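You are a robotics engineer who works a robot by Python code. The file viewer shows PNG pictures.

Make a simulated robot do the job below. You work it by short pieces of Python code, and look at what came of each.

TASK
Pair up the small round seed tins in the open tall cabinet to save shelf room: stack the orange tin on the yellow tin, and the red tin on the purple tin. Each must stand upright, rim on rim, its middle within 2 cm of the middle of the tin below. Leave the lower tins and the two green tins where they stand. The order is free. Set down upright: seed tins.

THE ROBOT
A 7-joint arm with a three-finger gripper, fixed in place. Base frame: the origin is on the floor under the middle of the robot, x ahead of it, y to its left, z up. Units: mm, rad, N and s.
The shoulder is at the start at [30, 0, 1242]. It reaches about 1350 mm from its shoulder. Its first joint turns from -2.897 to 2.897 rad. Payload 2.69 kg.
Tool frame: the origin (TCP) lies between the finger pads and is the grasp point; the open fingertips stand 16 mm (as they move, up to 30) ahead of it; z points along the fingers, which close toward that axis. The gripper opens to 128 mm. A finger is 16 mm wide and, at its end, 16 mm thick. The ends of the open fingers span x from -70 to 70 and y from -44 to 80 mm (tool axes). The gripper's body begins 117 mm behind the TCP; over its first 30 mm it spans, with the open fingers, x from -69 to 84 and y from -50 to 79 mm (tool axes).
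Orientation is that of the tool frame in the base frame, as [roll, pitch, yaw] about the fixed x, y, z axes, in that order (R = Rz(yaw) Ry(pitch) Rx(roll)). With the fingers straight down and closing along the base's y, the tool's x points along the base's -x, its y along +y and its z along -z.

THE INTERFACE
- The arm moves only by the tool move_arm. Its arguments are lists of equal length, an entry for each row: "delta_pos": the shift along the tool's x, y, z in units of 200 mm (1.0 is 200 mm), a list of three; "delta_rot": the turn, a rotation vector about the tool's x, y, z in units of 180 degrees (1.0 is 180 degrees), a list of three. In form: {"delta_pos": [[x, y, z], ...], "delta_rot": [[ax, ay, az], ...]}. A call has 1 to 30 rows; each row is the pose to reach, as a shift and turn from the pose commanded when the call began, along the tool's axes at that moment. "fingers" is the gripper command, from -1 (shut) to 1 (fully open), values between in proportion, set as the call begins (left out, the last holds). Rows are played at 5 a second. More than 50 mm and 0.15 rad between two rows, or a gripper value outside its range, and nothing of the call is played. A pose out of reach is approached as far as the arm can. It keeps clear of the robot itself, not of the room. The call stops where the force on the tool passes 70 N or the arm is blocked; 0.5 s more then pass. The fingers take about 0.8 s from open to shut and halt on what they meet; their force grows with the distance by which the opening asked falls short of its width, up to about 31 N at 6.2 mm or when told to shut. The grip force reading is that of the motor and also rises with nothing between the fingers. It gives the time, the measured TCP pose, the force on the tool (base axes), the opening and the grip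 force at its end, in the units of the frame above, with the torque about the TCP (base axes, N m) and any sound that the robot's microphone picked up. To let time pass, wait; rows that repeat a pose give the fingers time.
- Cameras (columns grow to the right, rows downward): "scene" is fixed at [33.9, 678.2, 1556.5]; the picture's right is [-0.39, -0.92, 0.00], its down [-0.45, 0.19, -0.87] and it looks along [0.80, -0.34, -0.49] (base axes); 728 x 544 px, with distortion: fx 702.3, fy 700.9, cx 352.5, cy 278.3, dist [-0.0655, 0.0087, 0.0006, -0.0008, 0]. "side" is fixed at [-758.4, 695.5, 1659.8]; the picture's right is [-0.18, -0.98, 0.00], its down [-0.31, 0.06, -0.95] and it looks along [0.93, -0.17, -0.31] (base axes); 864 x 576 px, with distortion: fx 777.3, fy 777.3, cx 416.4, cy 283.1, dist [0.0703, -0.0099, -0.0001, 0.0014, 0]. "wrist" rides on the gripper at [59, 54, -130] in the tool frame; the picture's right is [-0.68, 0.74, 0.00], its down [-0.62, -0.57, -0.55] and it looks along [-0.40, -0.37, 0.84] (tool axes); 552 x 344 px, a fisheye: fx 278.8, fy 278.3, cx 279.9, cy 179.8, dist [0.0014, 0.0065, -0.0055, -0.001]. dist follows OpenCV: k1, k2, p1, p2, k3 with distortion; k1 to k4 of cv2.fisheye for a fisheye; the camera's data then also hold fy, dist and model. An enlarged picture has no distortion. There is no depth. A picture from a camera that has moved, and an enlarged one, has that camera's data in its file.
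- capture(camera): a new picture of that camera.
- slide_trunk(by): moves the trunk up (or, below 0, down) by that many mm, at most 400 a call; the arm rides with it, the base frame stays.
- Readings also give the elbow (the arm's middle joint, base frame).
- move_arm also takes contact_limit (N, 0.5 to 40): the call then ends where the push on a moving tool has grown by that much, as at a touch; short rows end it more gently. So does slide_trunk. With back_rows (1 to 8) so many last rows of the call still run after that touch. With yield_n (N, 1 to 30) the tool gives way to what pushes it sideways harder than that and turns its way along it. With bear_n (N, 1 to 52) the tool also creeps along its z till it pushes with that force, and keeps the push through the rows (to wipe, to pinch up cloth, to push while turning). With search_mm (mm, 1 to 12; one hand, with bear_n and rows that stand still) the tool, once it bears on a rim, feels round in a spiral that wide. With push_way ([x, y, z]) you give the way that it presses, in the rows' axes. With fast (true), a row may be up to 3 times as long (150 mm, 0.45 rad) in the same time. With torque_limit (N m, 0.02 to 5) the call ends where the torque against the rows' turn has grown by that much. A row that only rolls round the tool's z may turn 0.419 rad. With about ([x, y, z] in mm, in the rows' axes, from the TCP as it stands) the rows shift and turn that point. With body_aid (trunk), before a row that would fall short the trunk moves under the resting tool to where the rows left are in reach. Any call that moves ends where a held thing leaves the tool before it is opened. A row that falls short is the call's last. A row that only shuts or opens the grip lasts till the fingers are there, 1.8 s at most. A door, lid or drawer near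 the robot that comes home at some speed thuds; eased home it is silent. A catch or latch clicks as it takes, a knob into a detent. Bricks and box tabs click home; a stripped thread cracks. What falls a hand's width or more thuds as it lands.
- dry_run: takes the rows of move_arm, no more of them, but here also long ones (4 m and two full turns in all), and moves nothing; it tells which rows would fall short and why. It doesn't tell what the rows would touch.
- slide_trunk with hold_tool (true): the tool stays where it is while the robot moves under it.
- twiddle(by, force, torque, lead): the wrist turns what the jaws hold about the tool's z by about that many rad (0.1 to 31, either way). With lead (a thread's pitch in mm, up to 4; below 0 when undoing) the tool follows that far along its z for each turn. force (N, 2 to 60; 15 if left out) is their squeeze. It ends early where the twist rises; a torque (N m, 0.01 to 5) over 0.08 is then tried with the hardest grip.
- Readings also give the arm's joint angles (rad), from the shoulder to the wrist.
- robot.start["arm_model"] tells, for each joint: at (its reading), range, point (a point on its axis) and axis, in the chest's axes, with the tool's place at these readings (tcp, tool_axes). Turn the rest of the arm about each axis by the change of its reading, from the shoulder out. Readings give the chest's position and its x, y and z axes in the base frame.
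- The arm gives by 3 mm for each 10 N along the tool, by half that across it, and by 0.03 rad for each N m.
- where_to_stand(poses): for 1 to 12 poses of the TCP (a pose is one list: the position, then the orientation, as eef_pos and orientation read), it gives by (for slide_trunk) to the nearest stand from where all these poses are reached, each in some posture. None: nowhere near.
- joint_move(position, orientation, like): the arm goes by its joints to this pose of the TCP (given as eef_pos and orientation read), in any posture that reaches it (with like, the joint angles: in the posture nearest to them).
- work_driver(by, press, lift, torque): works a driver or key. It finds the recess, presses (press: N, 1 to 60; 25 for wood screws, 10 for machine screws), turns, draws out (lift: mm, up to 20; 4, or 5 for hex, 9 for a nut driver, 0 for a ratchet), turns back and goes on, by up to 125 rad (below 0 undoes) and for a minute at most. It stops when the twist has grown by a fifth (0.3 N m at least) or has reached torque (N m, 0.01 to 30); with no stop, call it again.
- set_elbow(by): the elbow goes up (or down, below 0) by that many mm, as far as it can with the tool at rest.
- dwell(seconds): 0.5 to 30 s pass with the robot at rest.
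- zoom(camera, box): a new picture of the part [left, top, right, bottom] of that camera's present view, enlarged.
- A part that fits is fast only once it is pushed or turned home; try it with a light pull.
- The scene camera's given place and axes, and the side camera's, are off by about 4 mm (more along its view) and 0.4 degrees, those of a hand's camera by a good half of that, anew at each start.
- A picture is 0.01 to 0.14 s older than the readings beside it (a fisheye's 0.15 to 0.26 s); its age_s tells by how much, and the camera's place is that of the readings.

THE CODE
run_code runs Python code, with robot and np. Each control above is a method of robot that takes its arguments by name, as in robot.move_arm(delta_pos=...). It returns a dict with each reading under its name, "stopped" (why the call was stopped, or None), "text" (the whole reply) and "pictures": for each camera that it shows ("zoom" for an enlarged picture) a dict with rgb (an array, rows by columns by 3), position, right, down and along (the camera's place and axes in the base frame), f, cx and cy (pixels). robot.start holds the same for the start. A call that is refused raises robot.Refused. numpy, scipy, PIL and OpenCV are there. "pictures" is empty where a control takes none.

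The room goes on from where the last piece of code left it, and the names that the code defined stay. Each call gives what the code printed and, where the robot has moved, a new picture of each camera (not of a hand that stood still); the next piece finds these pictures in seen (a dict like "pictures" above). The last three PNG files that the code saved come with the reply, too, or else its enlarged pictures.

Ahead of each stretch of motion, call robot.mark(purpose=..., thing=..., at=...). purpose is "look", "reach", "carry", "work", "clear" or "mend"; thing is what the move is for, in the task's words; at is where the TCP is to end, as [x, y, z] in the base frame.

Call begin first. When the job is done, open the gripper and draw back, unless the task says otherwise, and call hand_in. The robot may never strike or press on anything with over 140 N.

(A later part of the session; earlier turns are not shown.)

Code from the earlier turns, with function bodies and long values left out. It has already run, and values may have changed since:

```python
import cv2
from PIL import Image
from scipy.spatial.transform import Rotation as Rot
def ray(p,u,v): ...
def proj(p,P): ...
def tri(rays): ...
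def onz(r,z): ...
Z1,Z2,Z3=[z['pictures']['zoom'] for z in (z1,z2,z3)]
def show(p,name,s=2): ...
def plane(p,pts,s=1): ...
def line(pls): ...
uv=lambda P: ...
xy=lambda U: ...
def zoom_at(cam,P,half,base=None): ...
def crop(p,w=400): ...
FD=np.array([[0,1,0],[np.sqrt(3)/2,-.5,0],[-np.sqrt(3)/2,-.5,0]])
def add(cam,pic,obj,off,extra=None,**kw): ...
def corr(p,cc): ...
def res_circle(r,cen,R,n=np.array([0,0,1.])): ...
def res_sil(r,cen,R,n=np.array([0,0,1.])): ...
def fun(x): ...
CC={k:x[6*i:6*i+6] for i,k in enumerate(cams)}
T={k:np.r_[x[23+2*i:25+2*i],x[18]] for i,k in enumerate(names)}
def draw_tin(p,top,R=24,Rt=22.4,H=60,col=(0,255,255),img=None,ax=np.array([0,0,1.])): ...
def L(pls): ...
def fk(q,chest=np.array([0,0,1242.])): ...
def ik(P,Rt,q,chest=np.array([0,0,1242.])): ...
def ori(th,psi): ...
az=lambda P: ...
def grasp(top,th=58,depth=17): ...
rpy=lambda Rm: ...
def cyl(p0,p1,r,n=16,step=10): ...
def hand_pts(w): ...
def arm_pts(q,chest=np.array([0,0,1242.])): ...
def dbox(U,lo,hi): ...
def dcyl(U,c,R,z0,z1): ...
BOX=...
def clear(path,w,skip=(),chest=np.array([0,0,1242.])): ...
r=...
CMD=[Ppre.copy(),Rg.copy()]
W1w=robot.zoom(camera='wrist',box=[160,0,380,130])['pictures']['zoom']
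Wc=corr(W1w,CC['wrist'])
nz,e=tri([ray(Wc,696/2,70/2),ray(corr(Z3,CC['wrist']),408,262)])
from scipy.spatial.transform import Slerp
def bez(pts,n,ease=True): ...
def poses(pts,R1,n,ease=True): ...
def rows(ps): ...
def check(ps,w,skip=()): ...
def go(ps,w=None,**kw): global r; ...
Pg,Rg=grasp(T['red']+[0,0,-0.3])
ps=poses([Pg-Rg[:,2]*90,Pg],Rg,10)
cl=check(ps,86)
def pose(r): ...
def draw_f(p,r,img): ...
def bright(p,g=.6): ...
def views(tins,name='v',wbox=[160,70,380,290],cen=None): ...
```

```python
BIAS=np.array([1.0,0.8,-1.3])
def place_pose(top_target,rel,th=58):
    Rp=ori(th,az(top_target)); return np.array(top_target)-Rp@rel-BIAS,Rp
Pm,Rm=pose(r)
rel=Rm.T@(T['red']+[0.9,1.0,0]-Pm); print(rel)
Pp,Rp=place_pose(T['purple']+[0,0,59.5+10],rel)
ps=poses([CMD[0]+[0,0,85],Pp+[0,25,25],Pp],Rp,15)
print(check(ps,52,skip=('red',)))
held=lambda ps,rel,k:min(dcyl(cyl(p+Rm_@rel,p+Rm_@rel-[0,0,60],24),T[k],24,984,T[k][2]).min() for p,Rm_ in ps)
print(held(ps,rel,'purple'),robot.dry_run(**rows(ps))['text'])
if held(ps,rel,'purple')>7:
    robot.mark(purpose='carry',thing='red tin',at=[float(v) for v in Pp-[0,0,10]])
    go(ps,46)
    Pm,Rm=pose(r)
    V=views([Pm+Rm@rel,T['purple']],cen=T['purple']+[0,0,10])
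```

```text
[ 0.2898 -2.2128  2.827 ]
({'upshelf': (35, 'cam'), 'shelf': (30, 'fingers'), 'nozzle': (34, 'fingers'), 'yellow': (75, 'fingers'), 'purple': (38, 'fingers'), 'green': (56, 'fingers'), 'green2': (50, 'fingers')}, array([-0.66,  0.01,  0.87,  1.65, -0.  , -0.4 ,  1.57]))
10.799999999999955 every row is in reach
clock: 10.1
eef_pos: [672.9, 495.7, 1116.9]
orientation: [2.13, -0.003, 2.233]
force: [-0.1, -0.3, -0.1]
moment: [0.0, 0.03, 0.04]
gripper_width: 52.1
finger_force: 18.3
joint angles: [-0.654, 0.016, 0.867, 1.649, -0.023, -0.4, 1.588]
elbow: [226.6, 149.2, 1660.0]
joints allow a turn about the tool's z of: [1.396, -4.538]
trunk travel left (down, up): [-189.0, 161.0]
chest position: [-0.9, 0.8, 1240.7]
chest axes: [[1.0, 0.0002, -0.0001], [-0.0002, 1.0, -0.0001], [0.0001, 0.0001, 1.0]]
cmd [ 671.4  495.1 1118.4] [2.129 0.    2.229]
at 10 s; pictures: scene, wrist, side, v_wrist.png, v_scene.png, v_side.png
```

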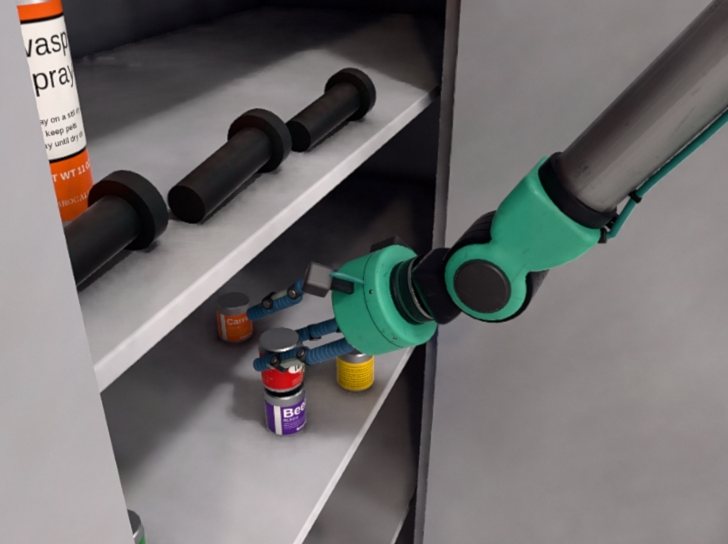

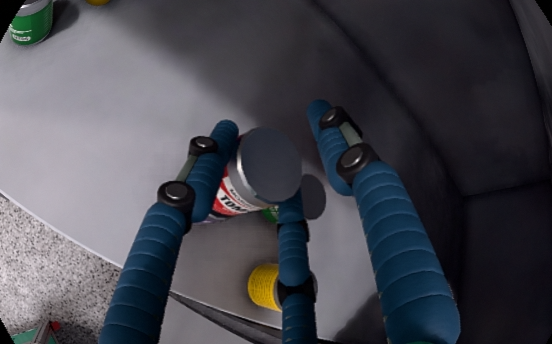

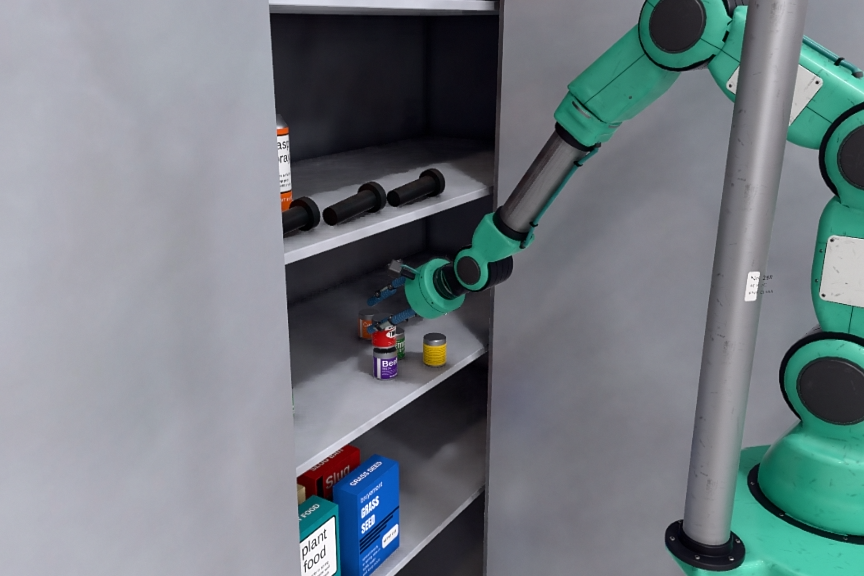

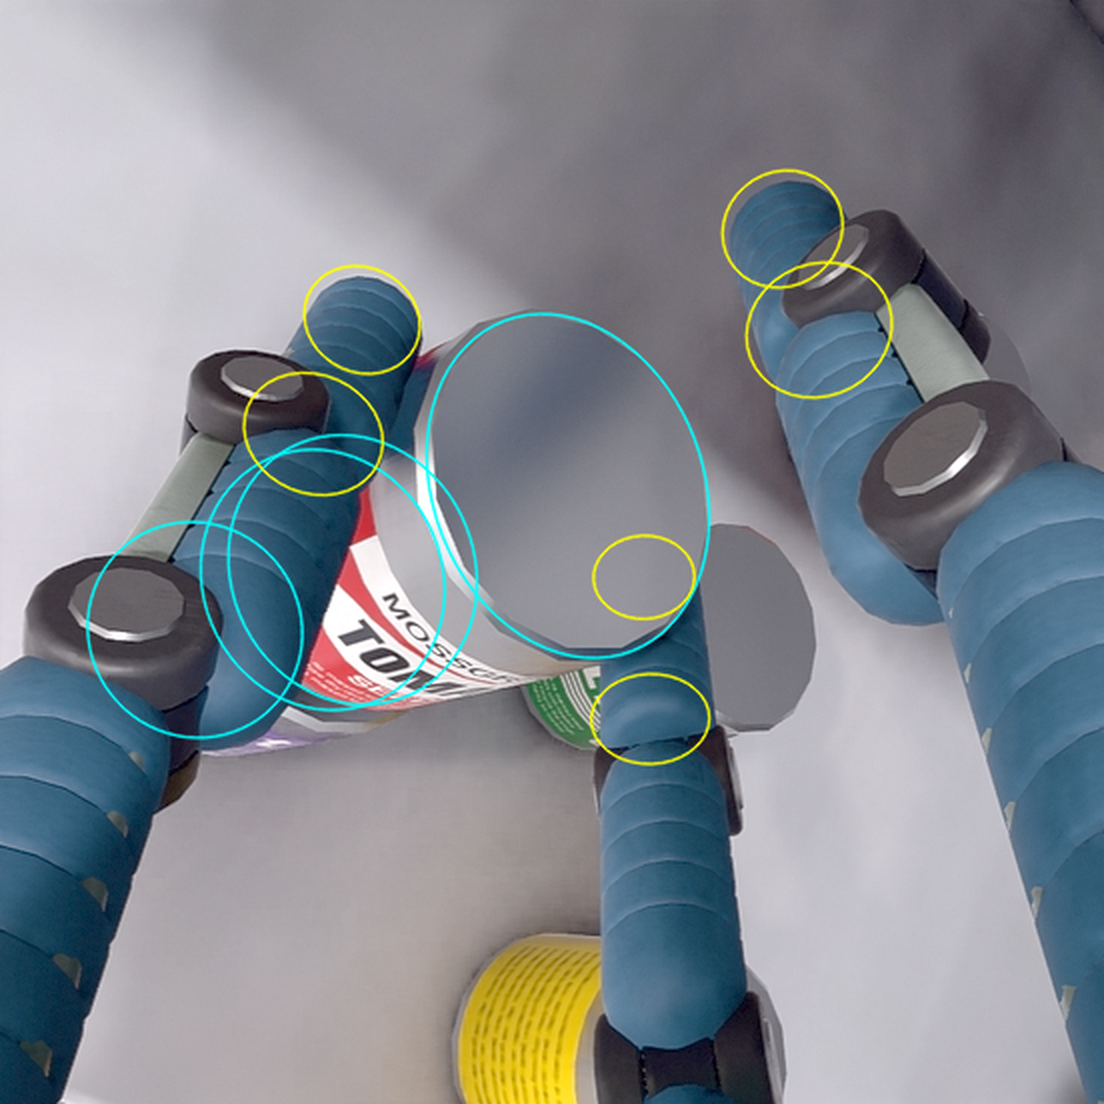

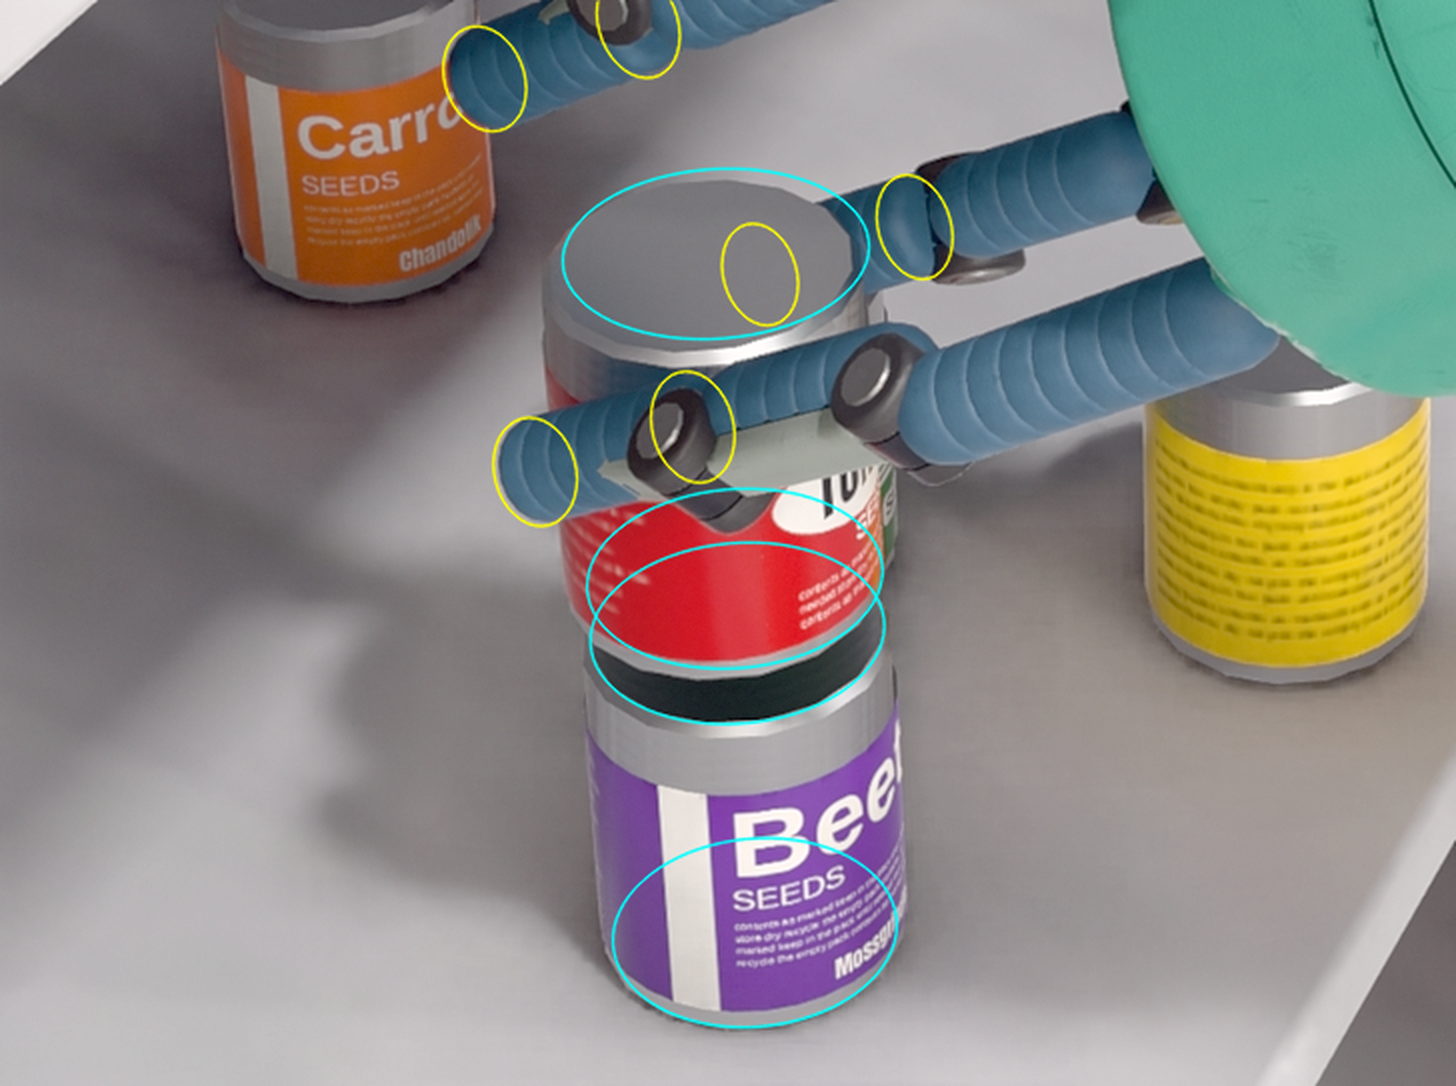

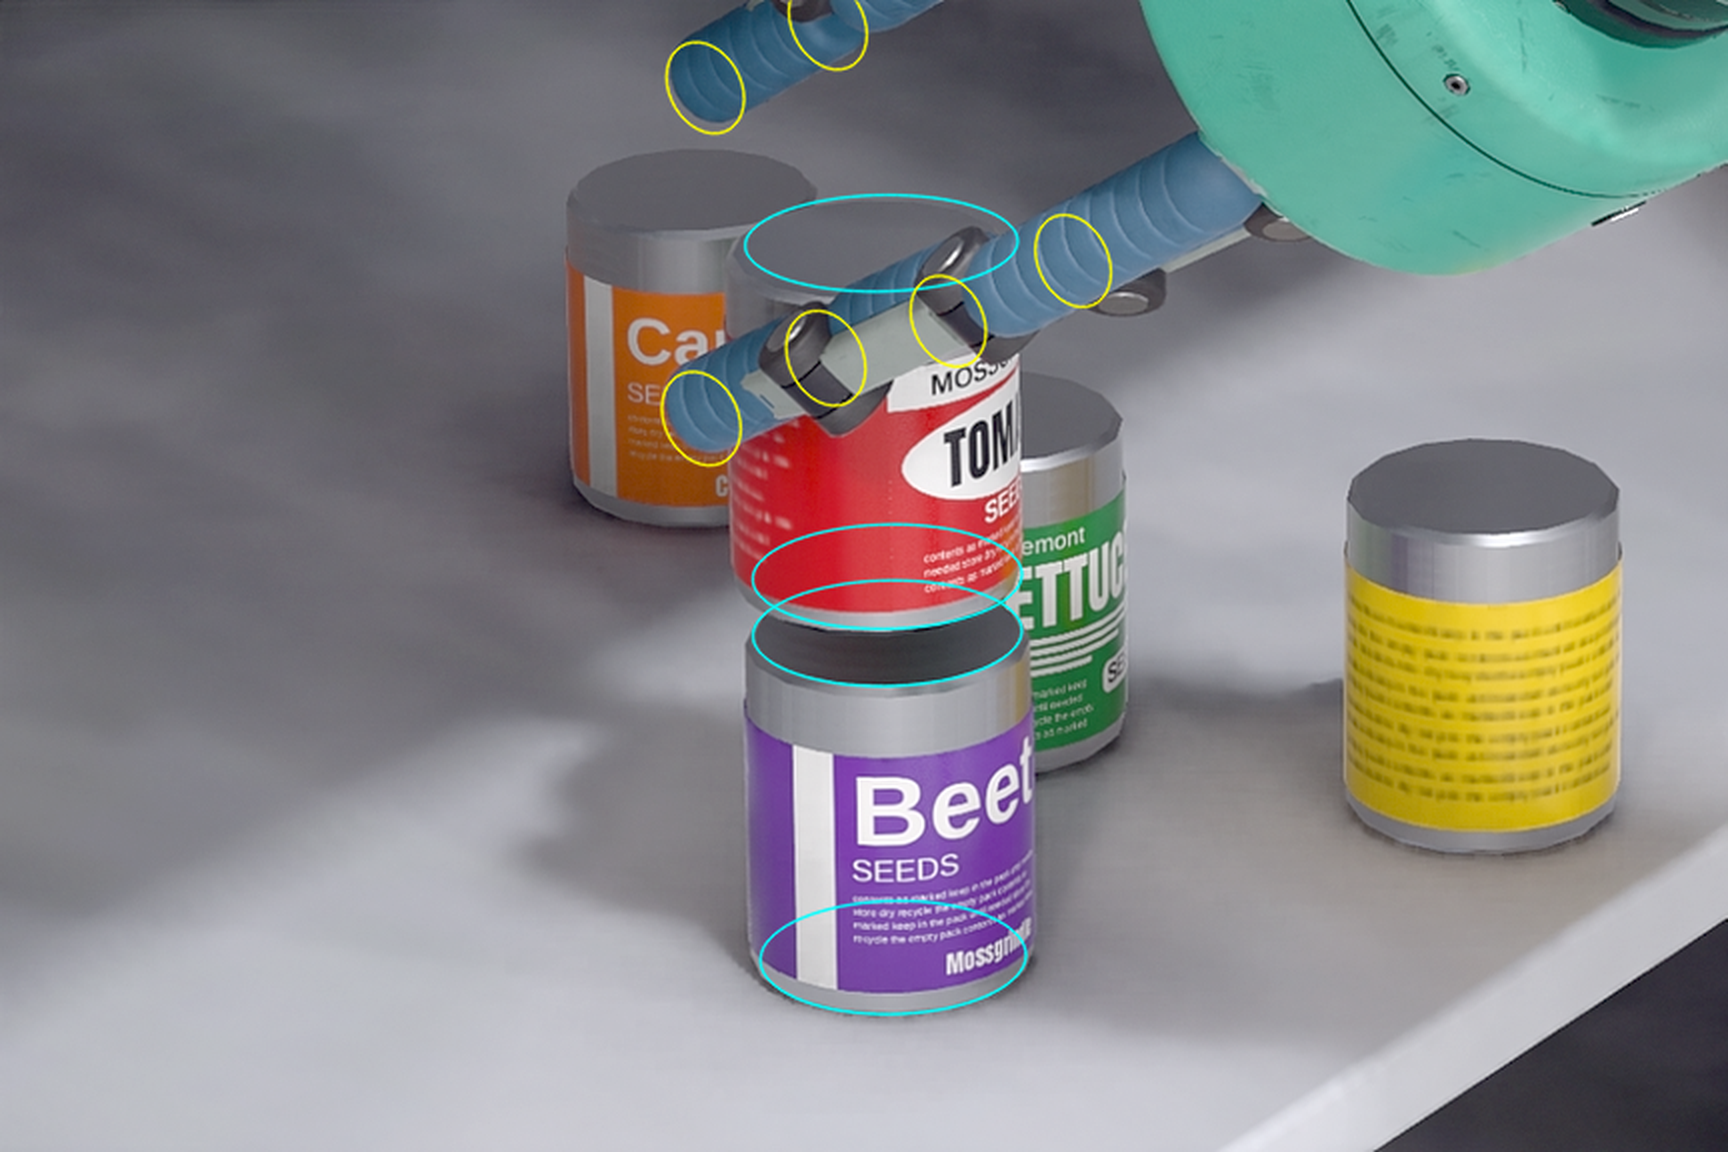

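```python
c0=CMD[0].copy()
ps=[(c0+np.array(d),CMD[1]) for d in ([0,-1.2,-3],[0,-2,-6],[0,-2,-8],[0,-2,-9.3],[0,-2,-10.3])]
go(ps,contact_limit=2.5)
V=views([T['purple']+[0,0,59],T['purple']],cen=T['purple']+[0,0,10])
```

```text
clock: 11.3
eef_pos: [671.1, 493.0, 1108.8]
orientation: [2.13, -0.003, 2.233]
force: [-0.4, 0.0, 0.0]
moment: [-0.02, 0.03, 0.0]
gripper_width: 52.1
finger_force: 18.8
joint angles: [-0.651, 0.023, 0.876, 1.649, -0.028, -0.415, 1.592]
elbow: [230.0, 148.5, 1652.6]
joints allow a turn about the tool's z of: [1.396, -4.538]
trunk travel left (down, up): [-189.0, 161.0]
chest position: [-0.9, 0.9, 1240.8]
chest axes: [[1.0, 0.0002, -0.0001], [-0.0002, 1.0, -0.0002], [0.0001, 0.0002, 1.0]]
cmd [ 671.4  493.1 1108.1] [2.129 0.    2.229]
at 11 s; pictures: scene, wrist, side, v_wrist.png, v_scene.png, v_side.png
```

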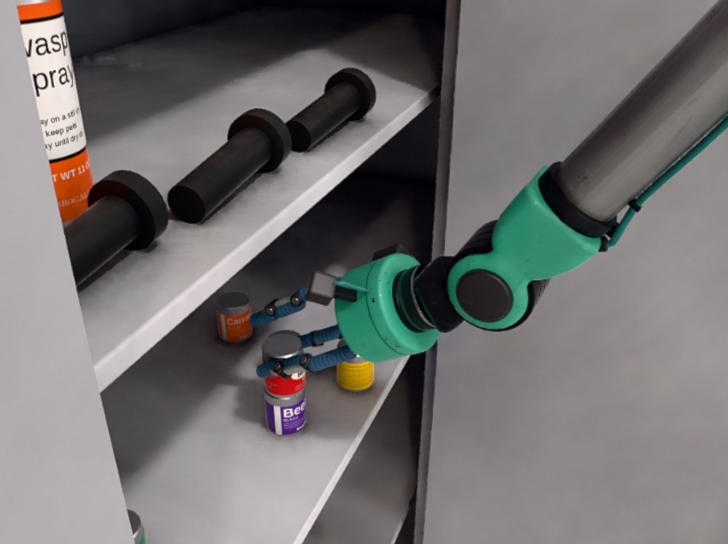

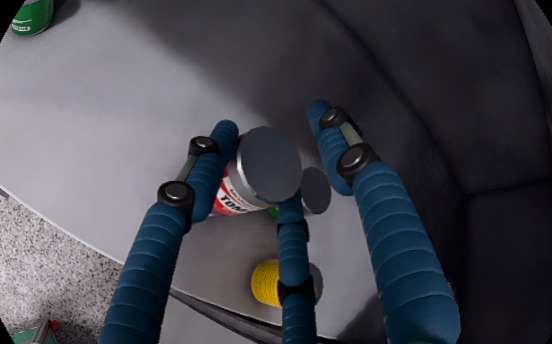

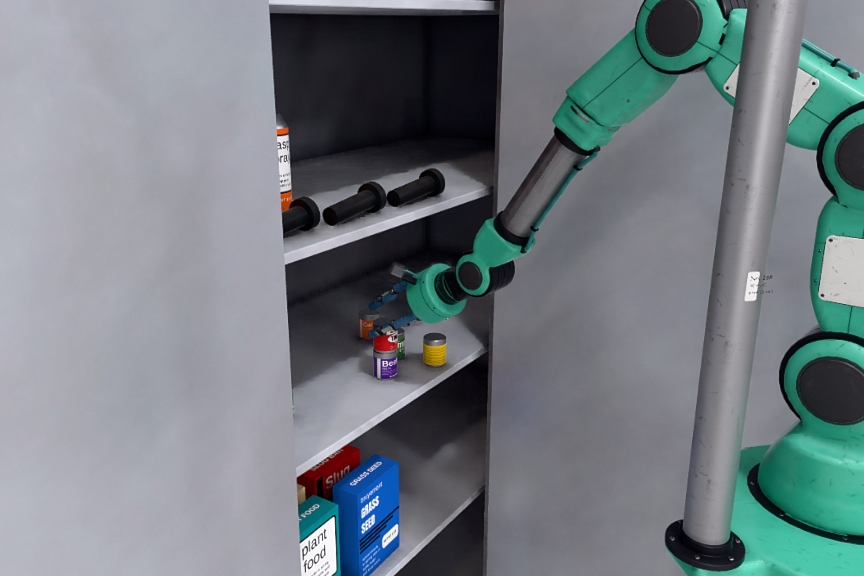

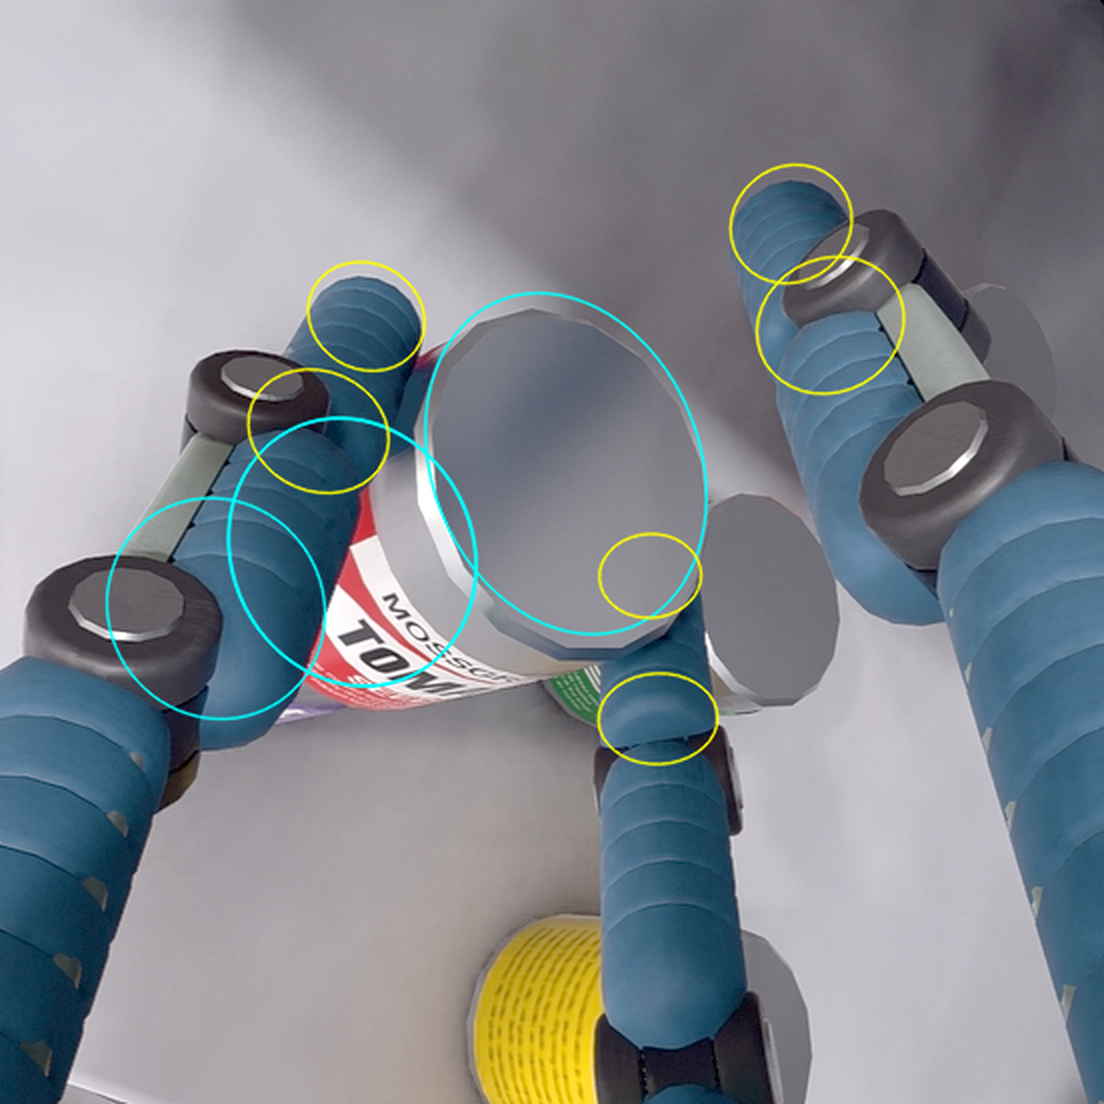

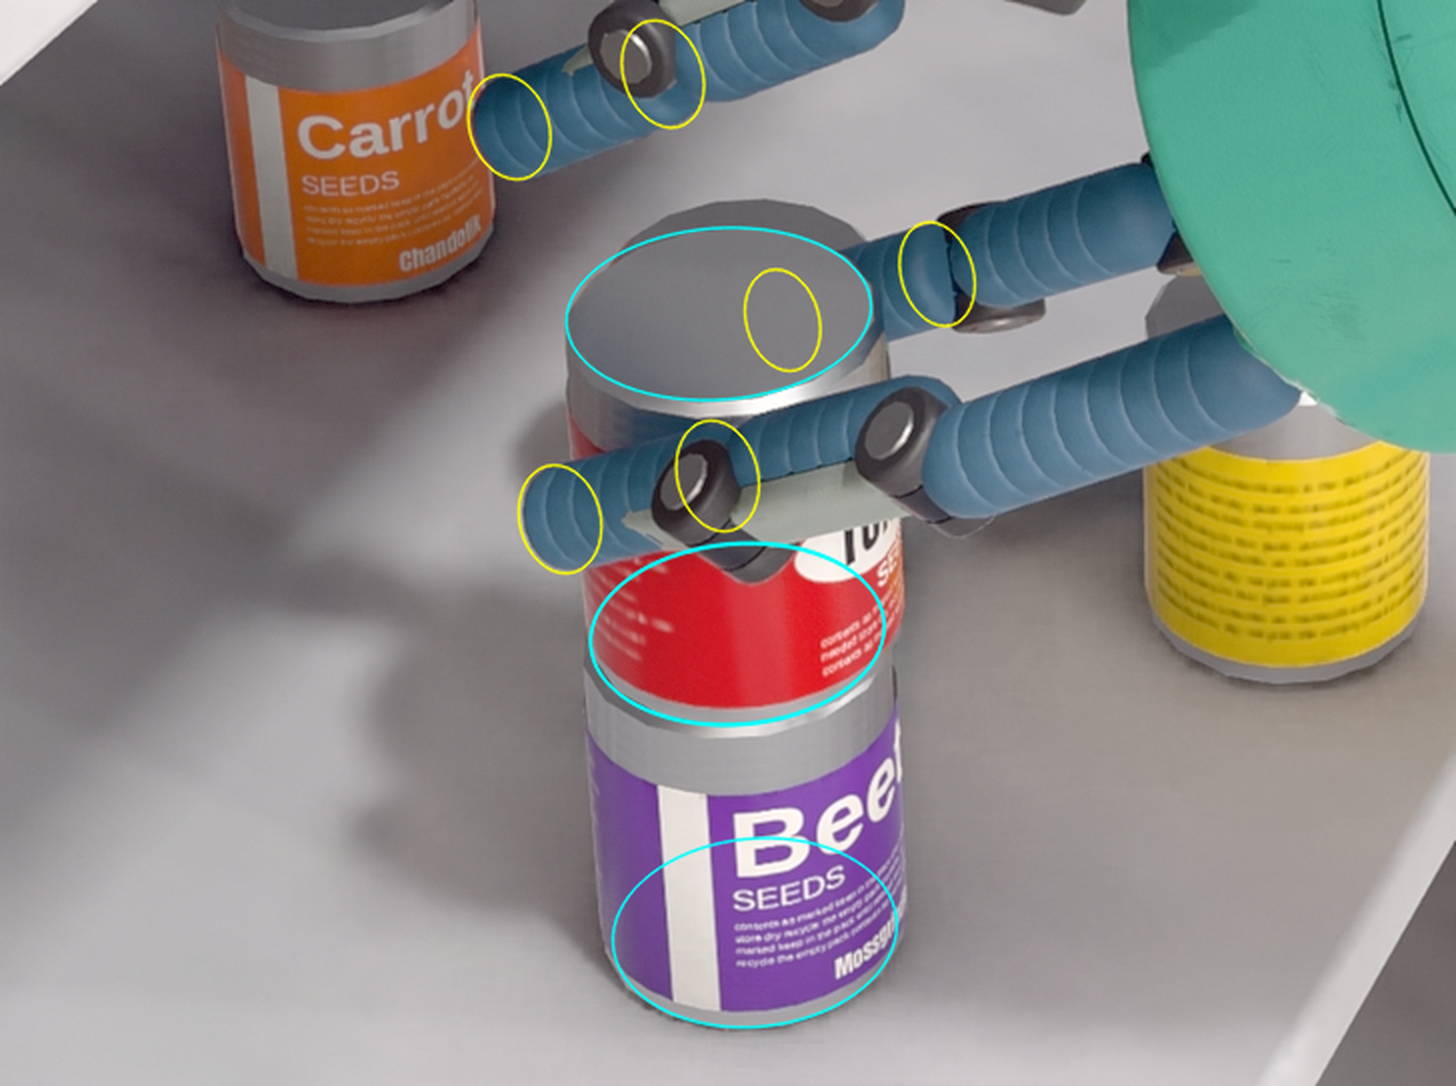

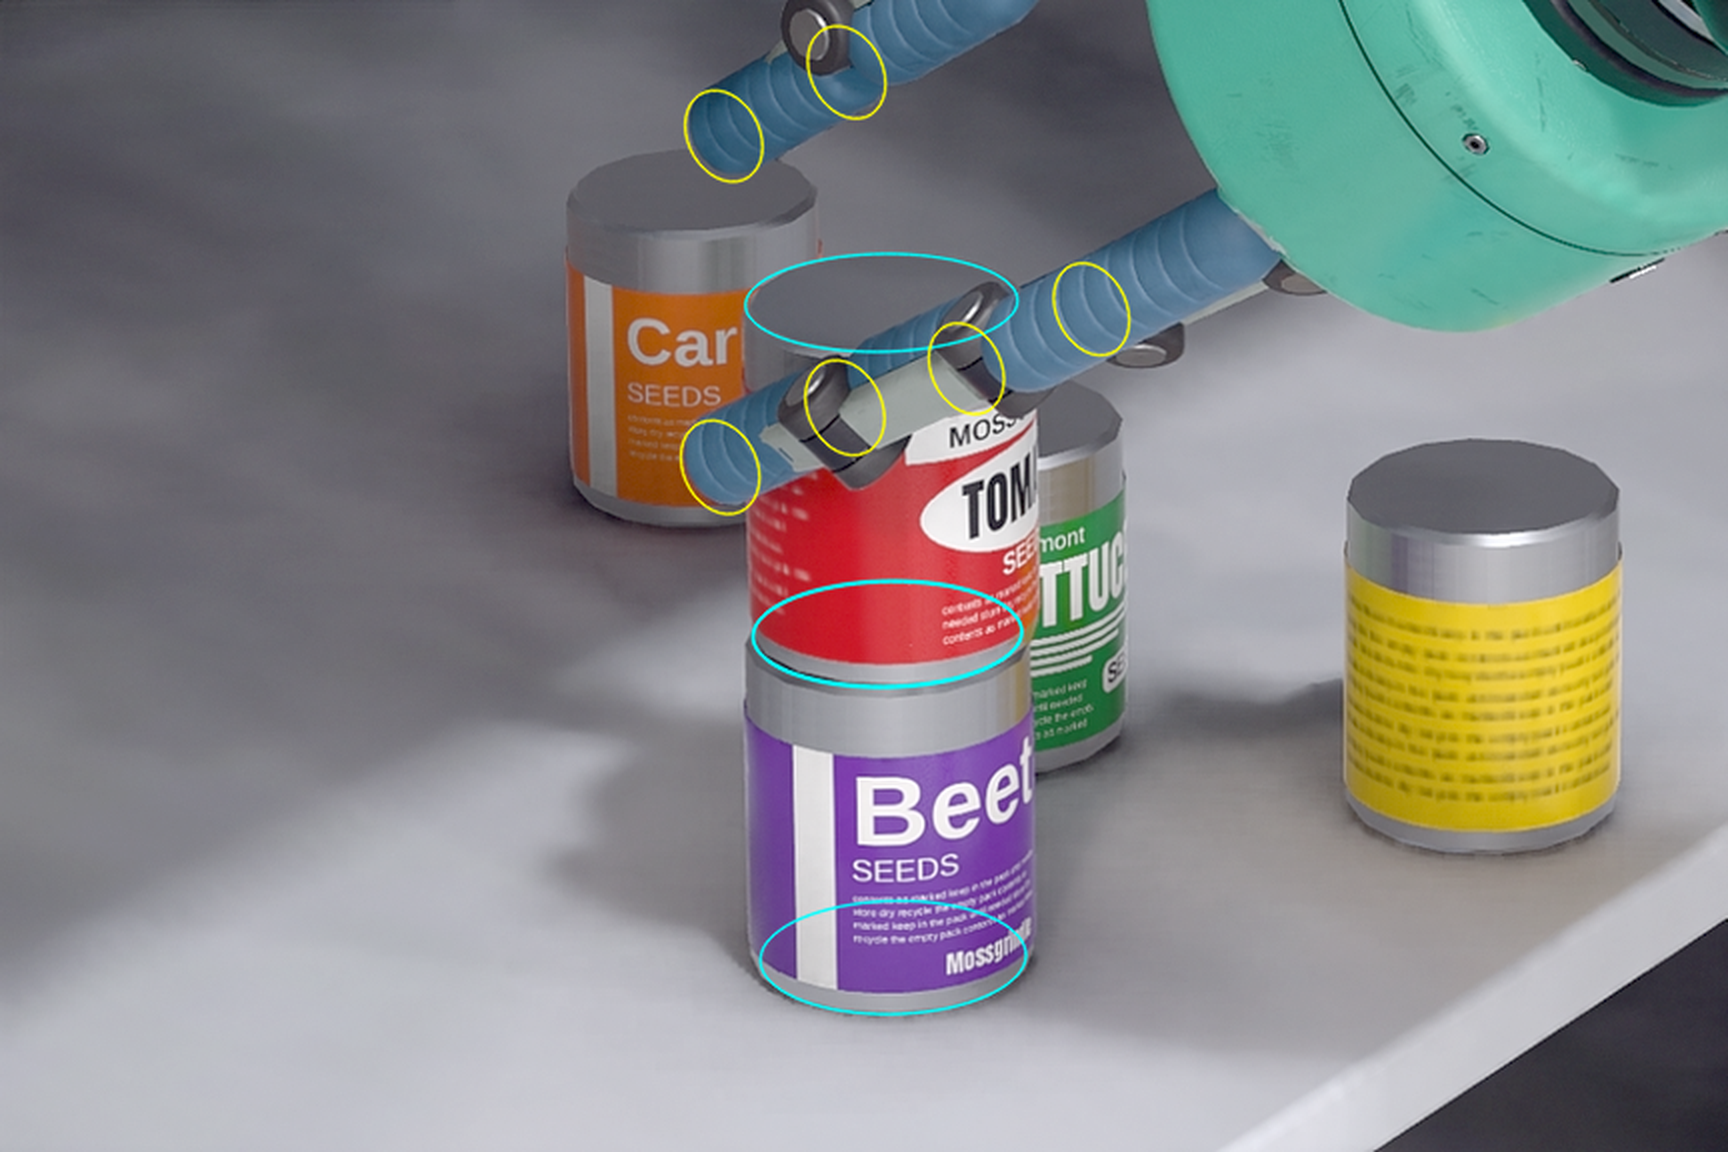

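```python
c0=CMD[0].copy()
ps=[(c0+np.array(d),CMD[1]) for d in ([0.3,0.4,-1],[0.3,0.4,-1.9])]
go(ps,contact_limit=2.0)
print(r['stopped'])
robot.mark(purpose='clear',thing='red tin',at=[float(v) for v in CMD[0]-CMD[1][:,2]*60])
go([(CMD[0],CMD[1])],80)
V=views([T['purple']+[0,0,59],T['purple']],cen=T['purple']+[0,0,10])
```

```text
clock: 12.4
eef_pos: [670.9, 493.2, 1108.6]
orientation: [2.13, -0.005, 2.233]
force: [0.1, -0.7, 1.2]
moment: [0.0, 0.0, -0.02]
gripper_width: 52.1
finger_force: 18.4
joint angles: [-0.651, 0.023, 0.876, 1.649, -0.028, -0.417, 1.593]
elbow: [227.4, 151.2, 1653.8]
joints allow a turn about the tool's z of: [1.396, -4.538]
trunk travel left (down, up): [-188.0, 162.0]
chest position: [-0.9, 0.8, 1240.8]
chest axes: [[1.0, 0.0002, 0.0], [-0.0002, 1.0, 0.0], [0.0, 0.0, 1.0]]
stopped in row 2: the force on the tool changed by as much as was asked; the commanded pose now lies on the row's line, as far along as the tool got
cmd [ 671.7  493.5 1106.2] [2.129 0.    2.229]
stopped in row 2: the force on the tool changed by as much as was asked; the commanded pose now lies on the row's line, as far along as the tool got
clock: 13.2
eef_pos: [672.5, 493.9, 1106.4]
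orientation: [2.13, -0.005, 2.233]
force: [-0.6, -0.1, -0.2]
mean force: [0.22, -0.03, 0.86]
moment: [-0.01, 0.01, 0.01]
gripper_width: 80.2
finger_force: 0.0
joint angles: [-0.651, 0.023, 0.876, 1.649, -0.028, -0.417, 1.593]
elbow: [227.4, 151.2, 1653.8]
joints allow a turn about the tool's z of: [1.396, -4.538]
trunk travel left (down, up): [-188.0, 162.0]
chest position: [-0.9, 0.8, 1240.8]
chest axes: [[1.0, 0.0002, -0.0001], [-0.0002, 1.0, -0.0001], [0.0001, 0.0001, 1.0]]
cmd [ 671.7  493.5 1106.2] [2.129 0.    2.229]
at 13 s; pictures: scene, wrist, side, v_wrist.png, v_scene.png, v_side.png
```

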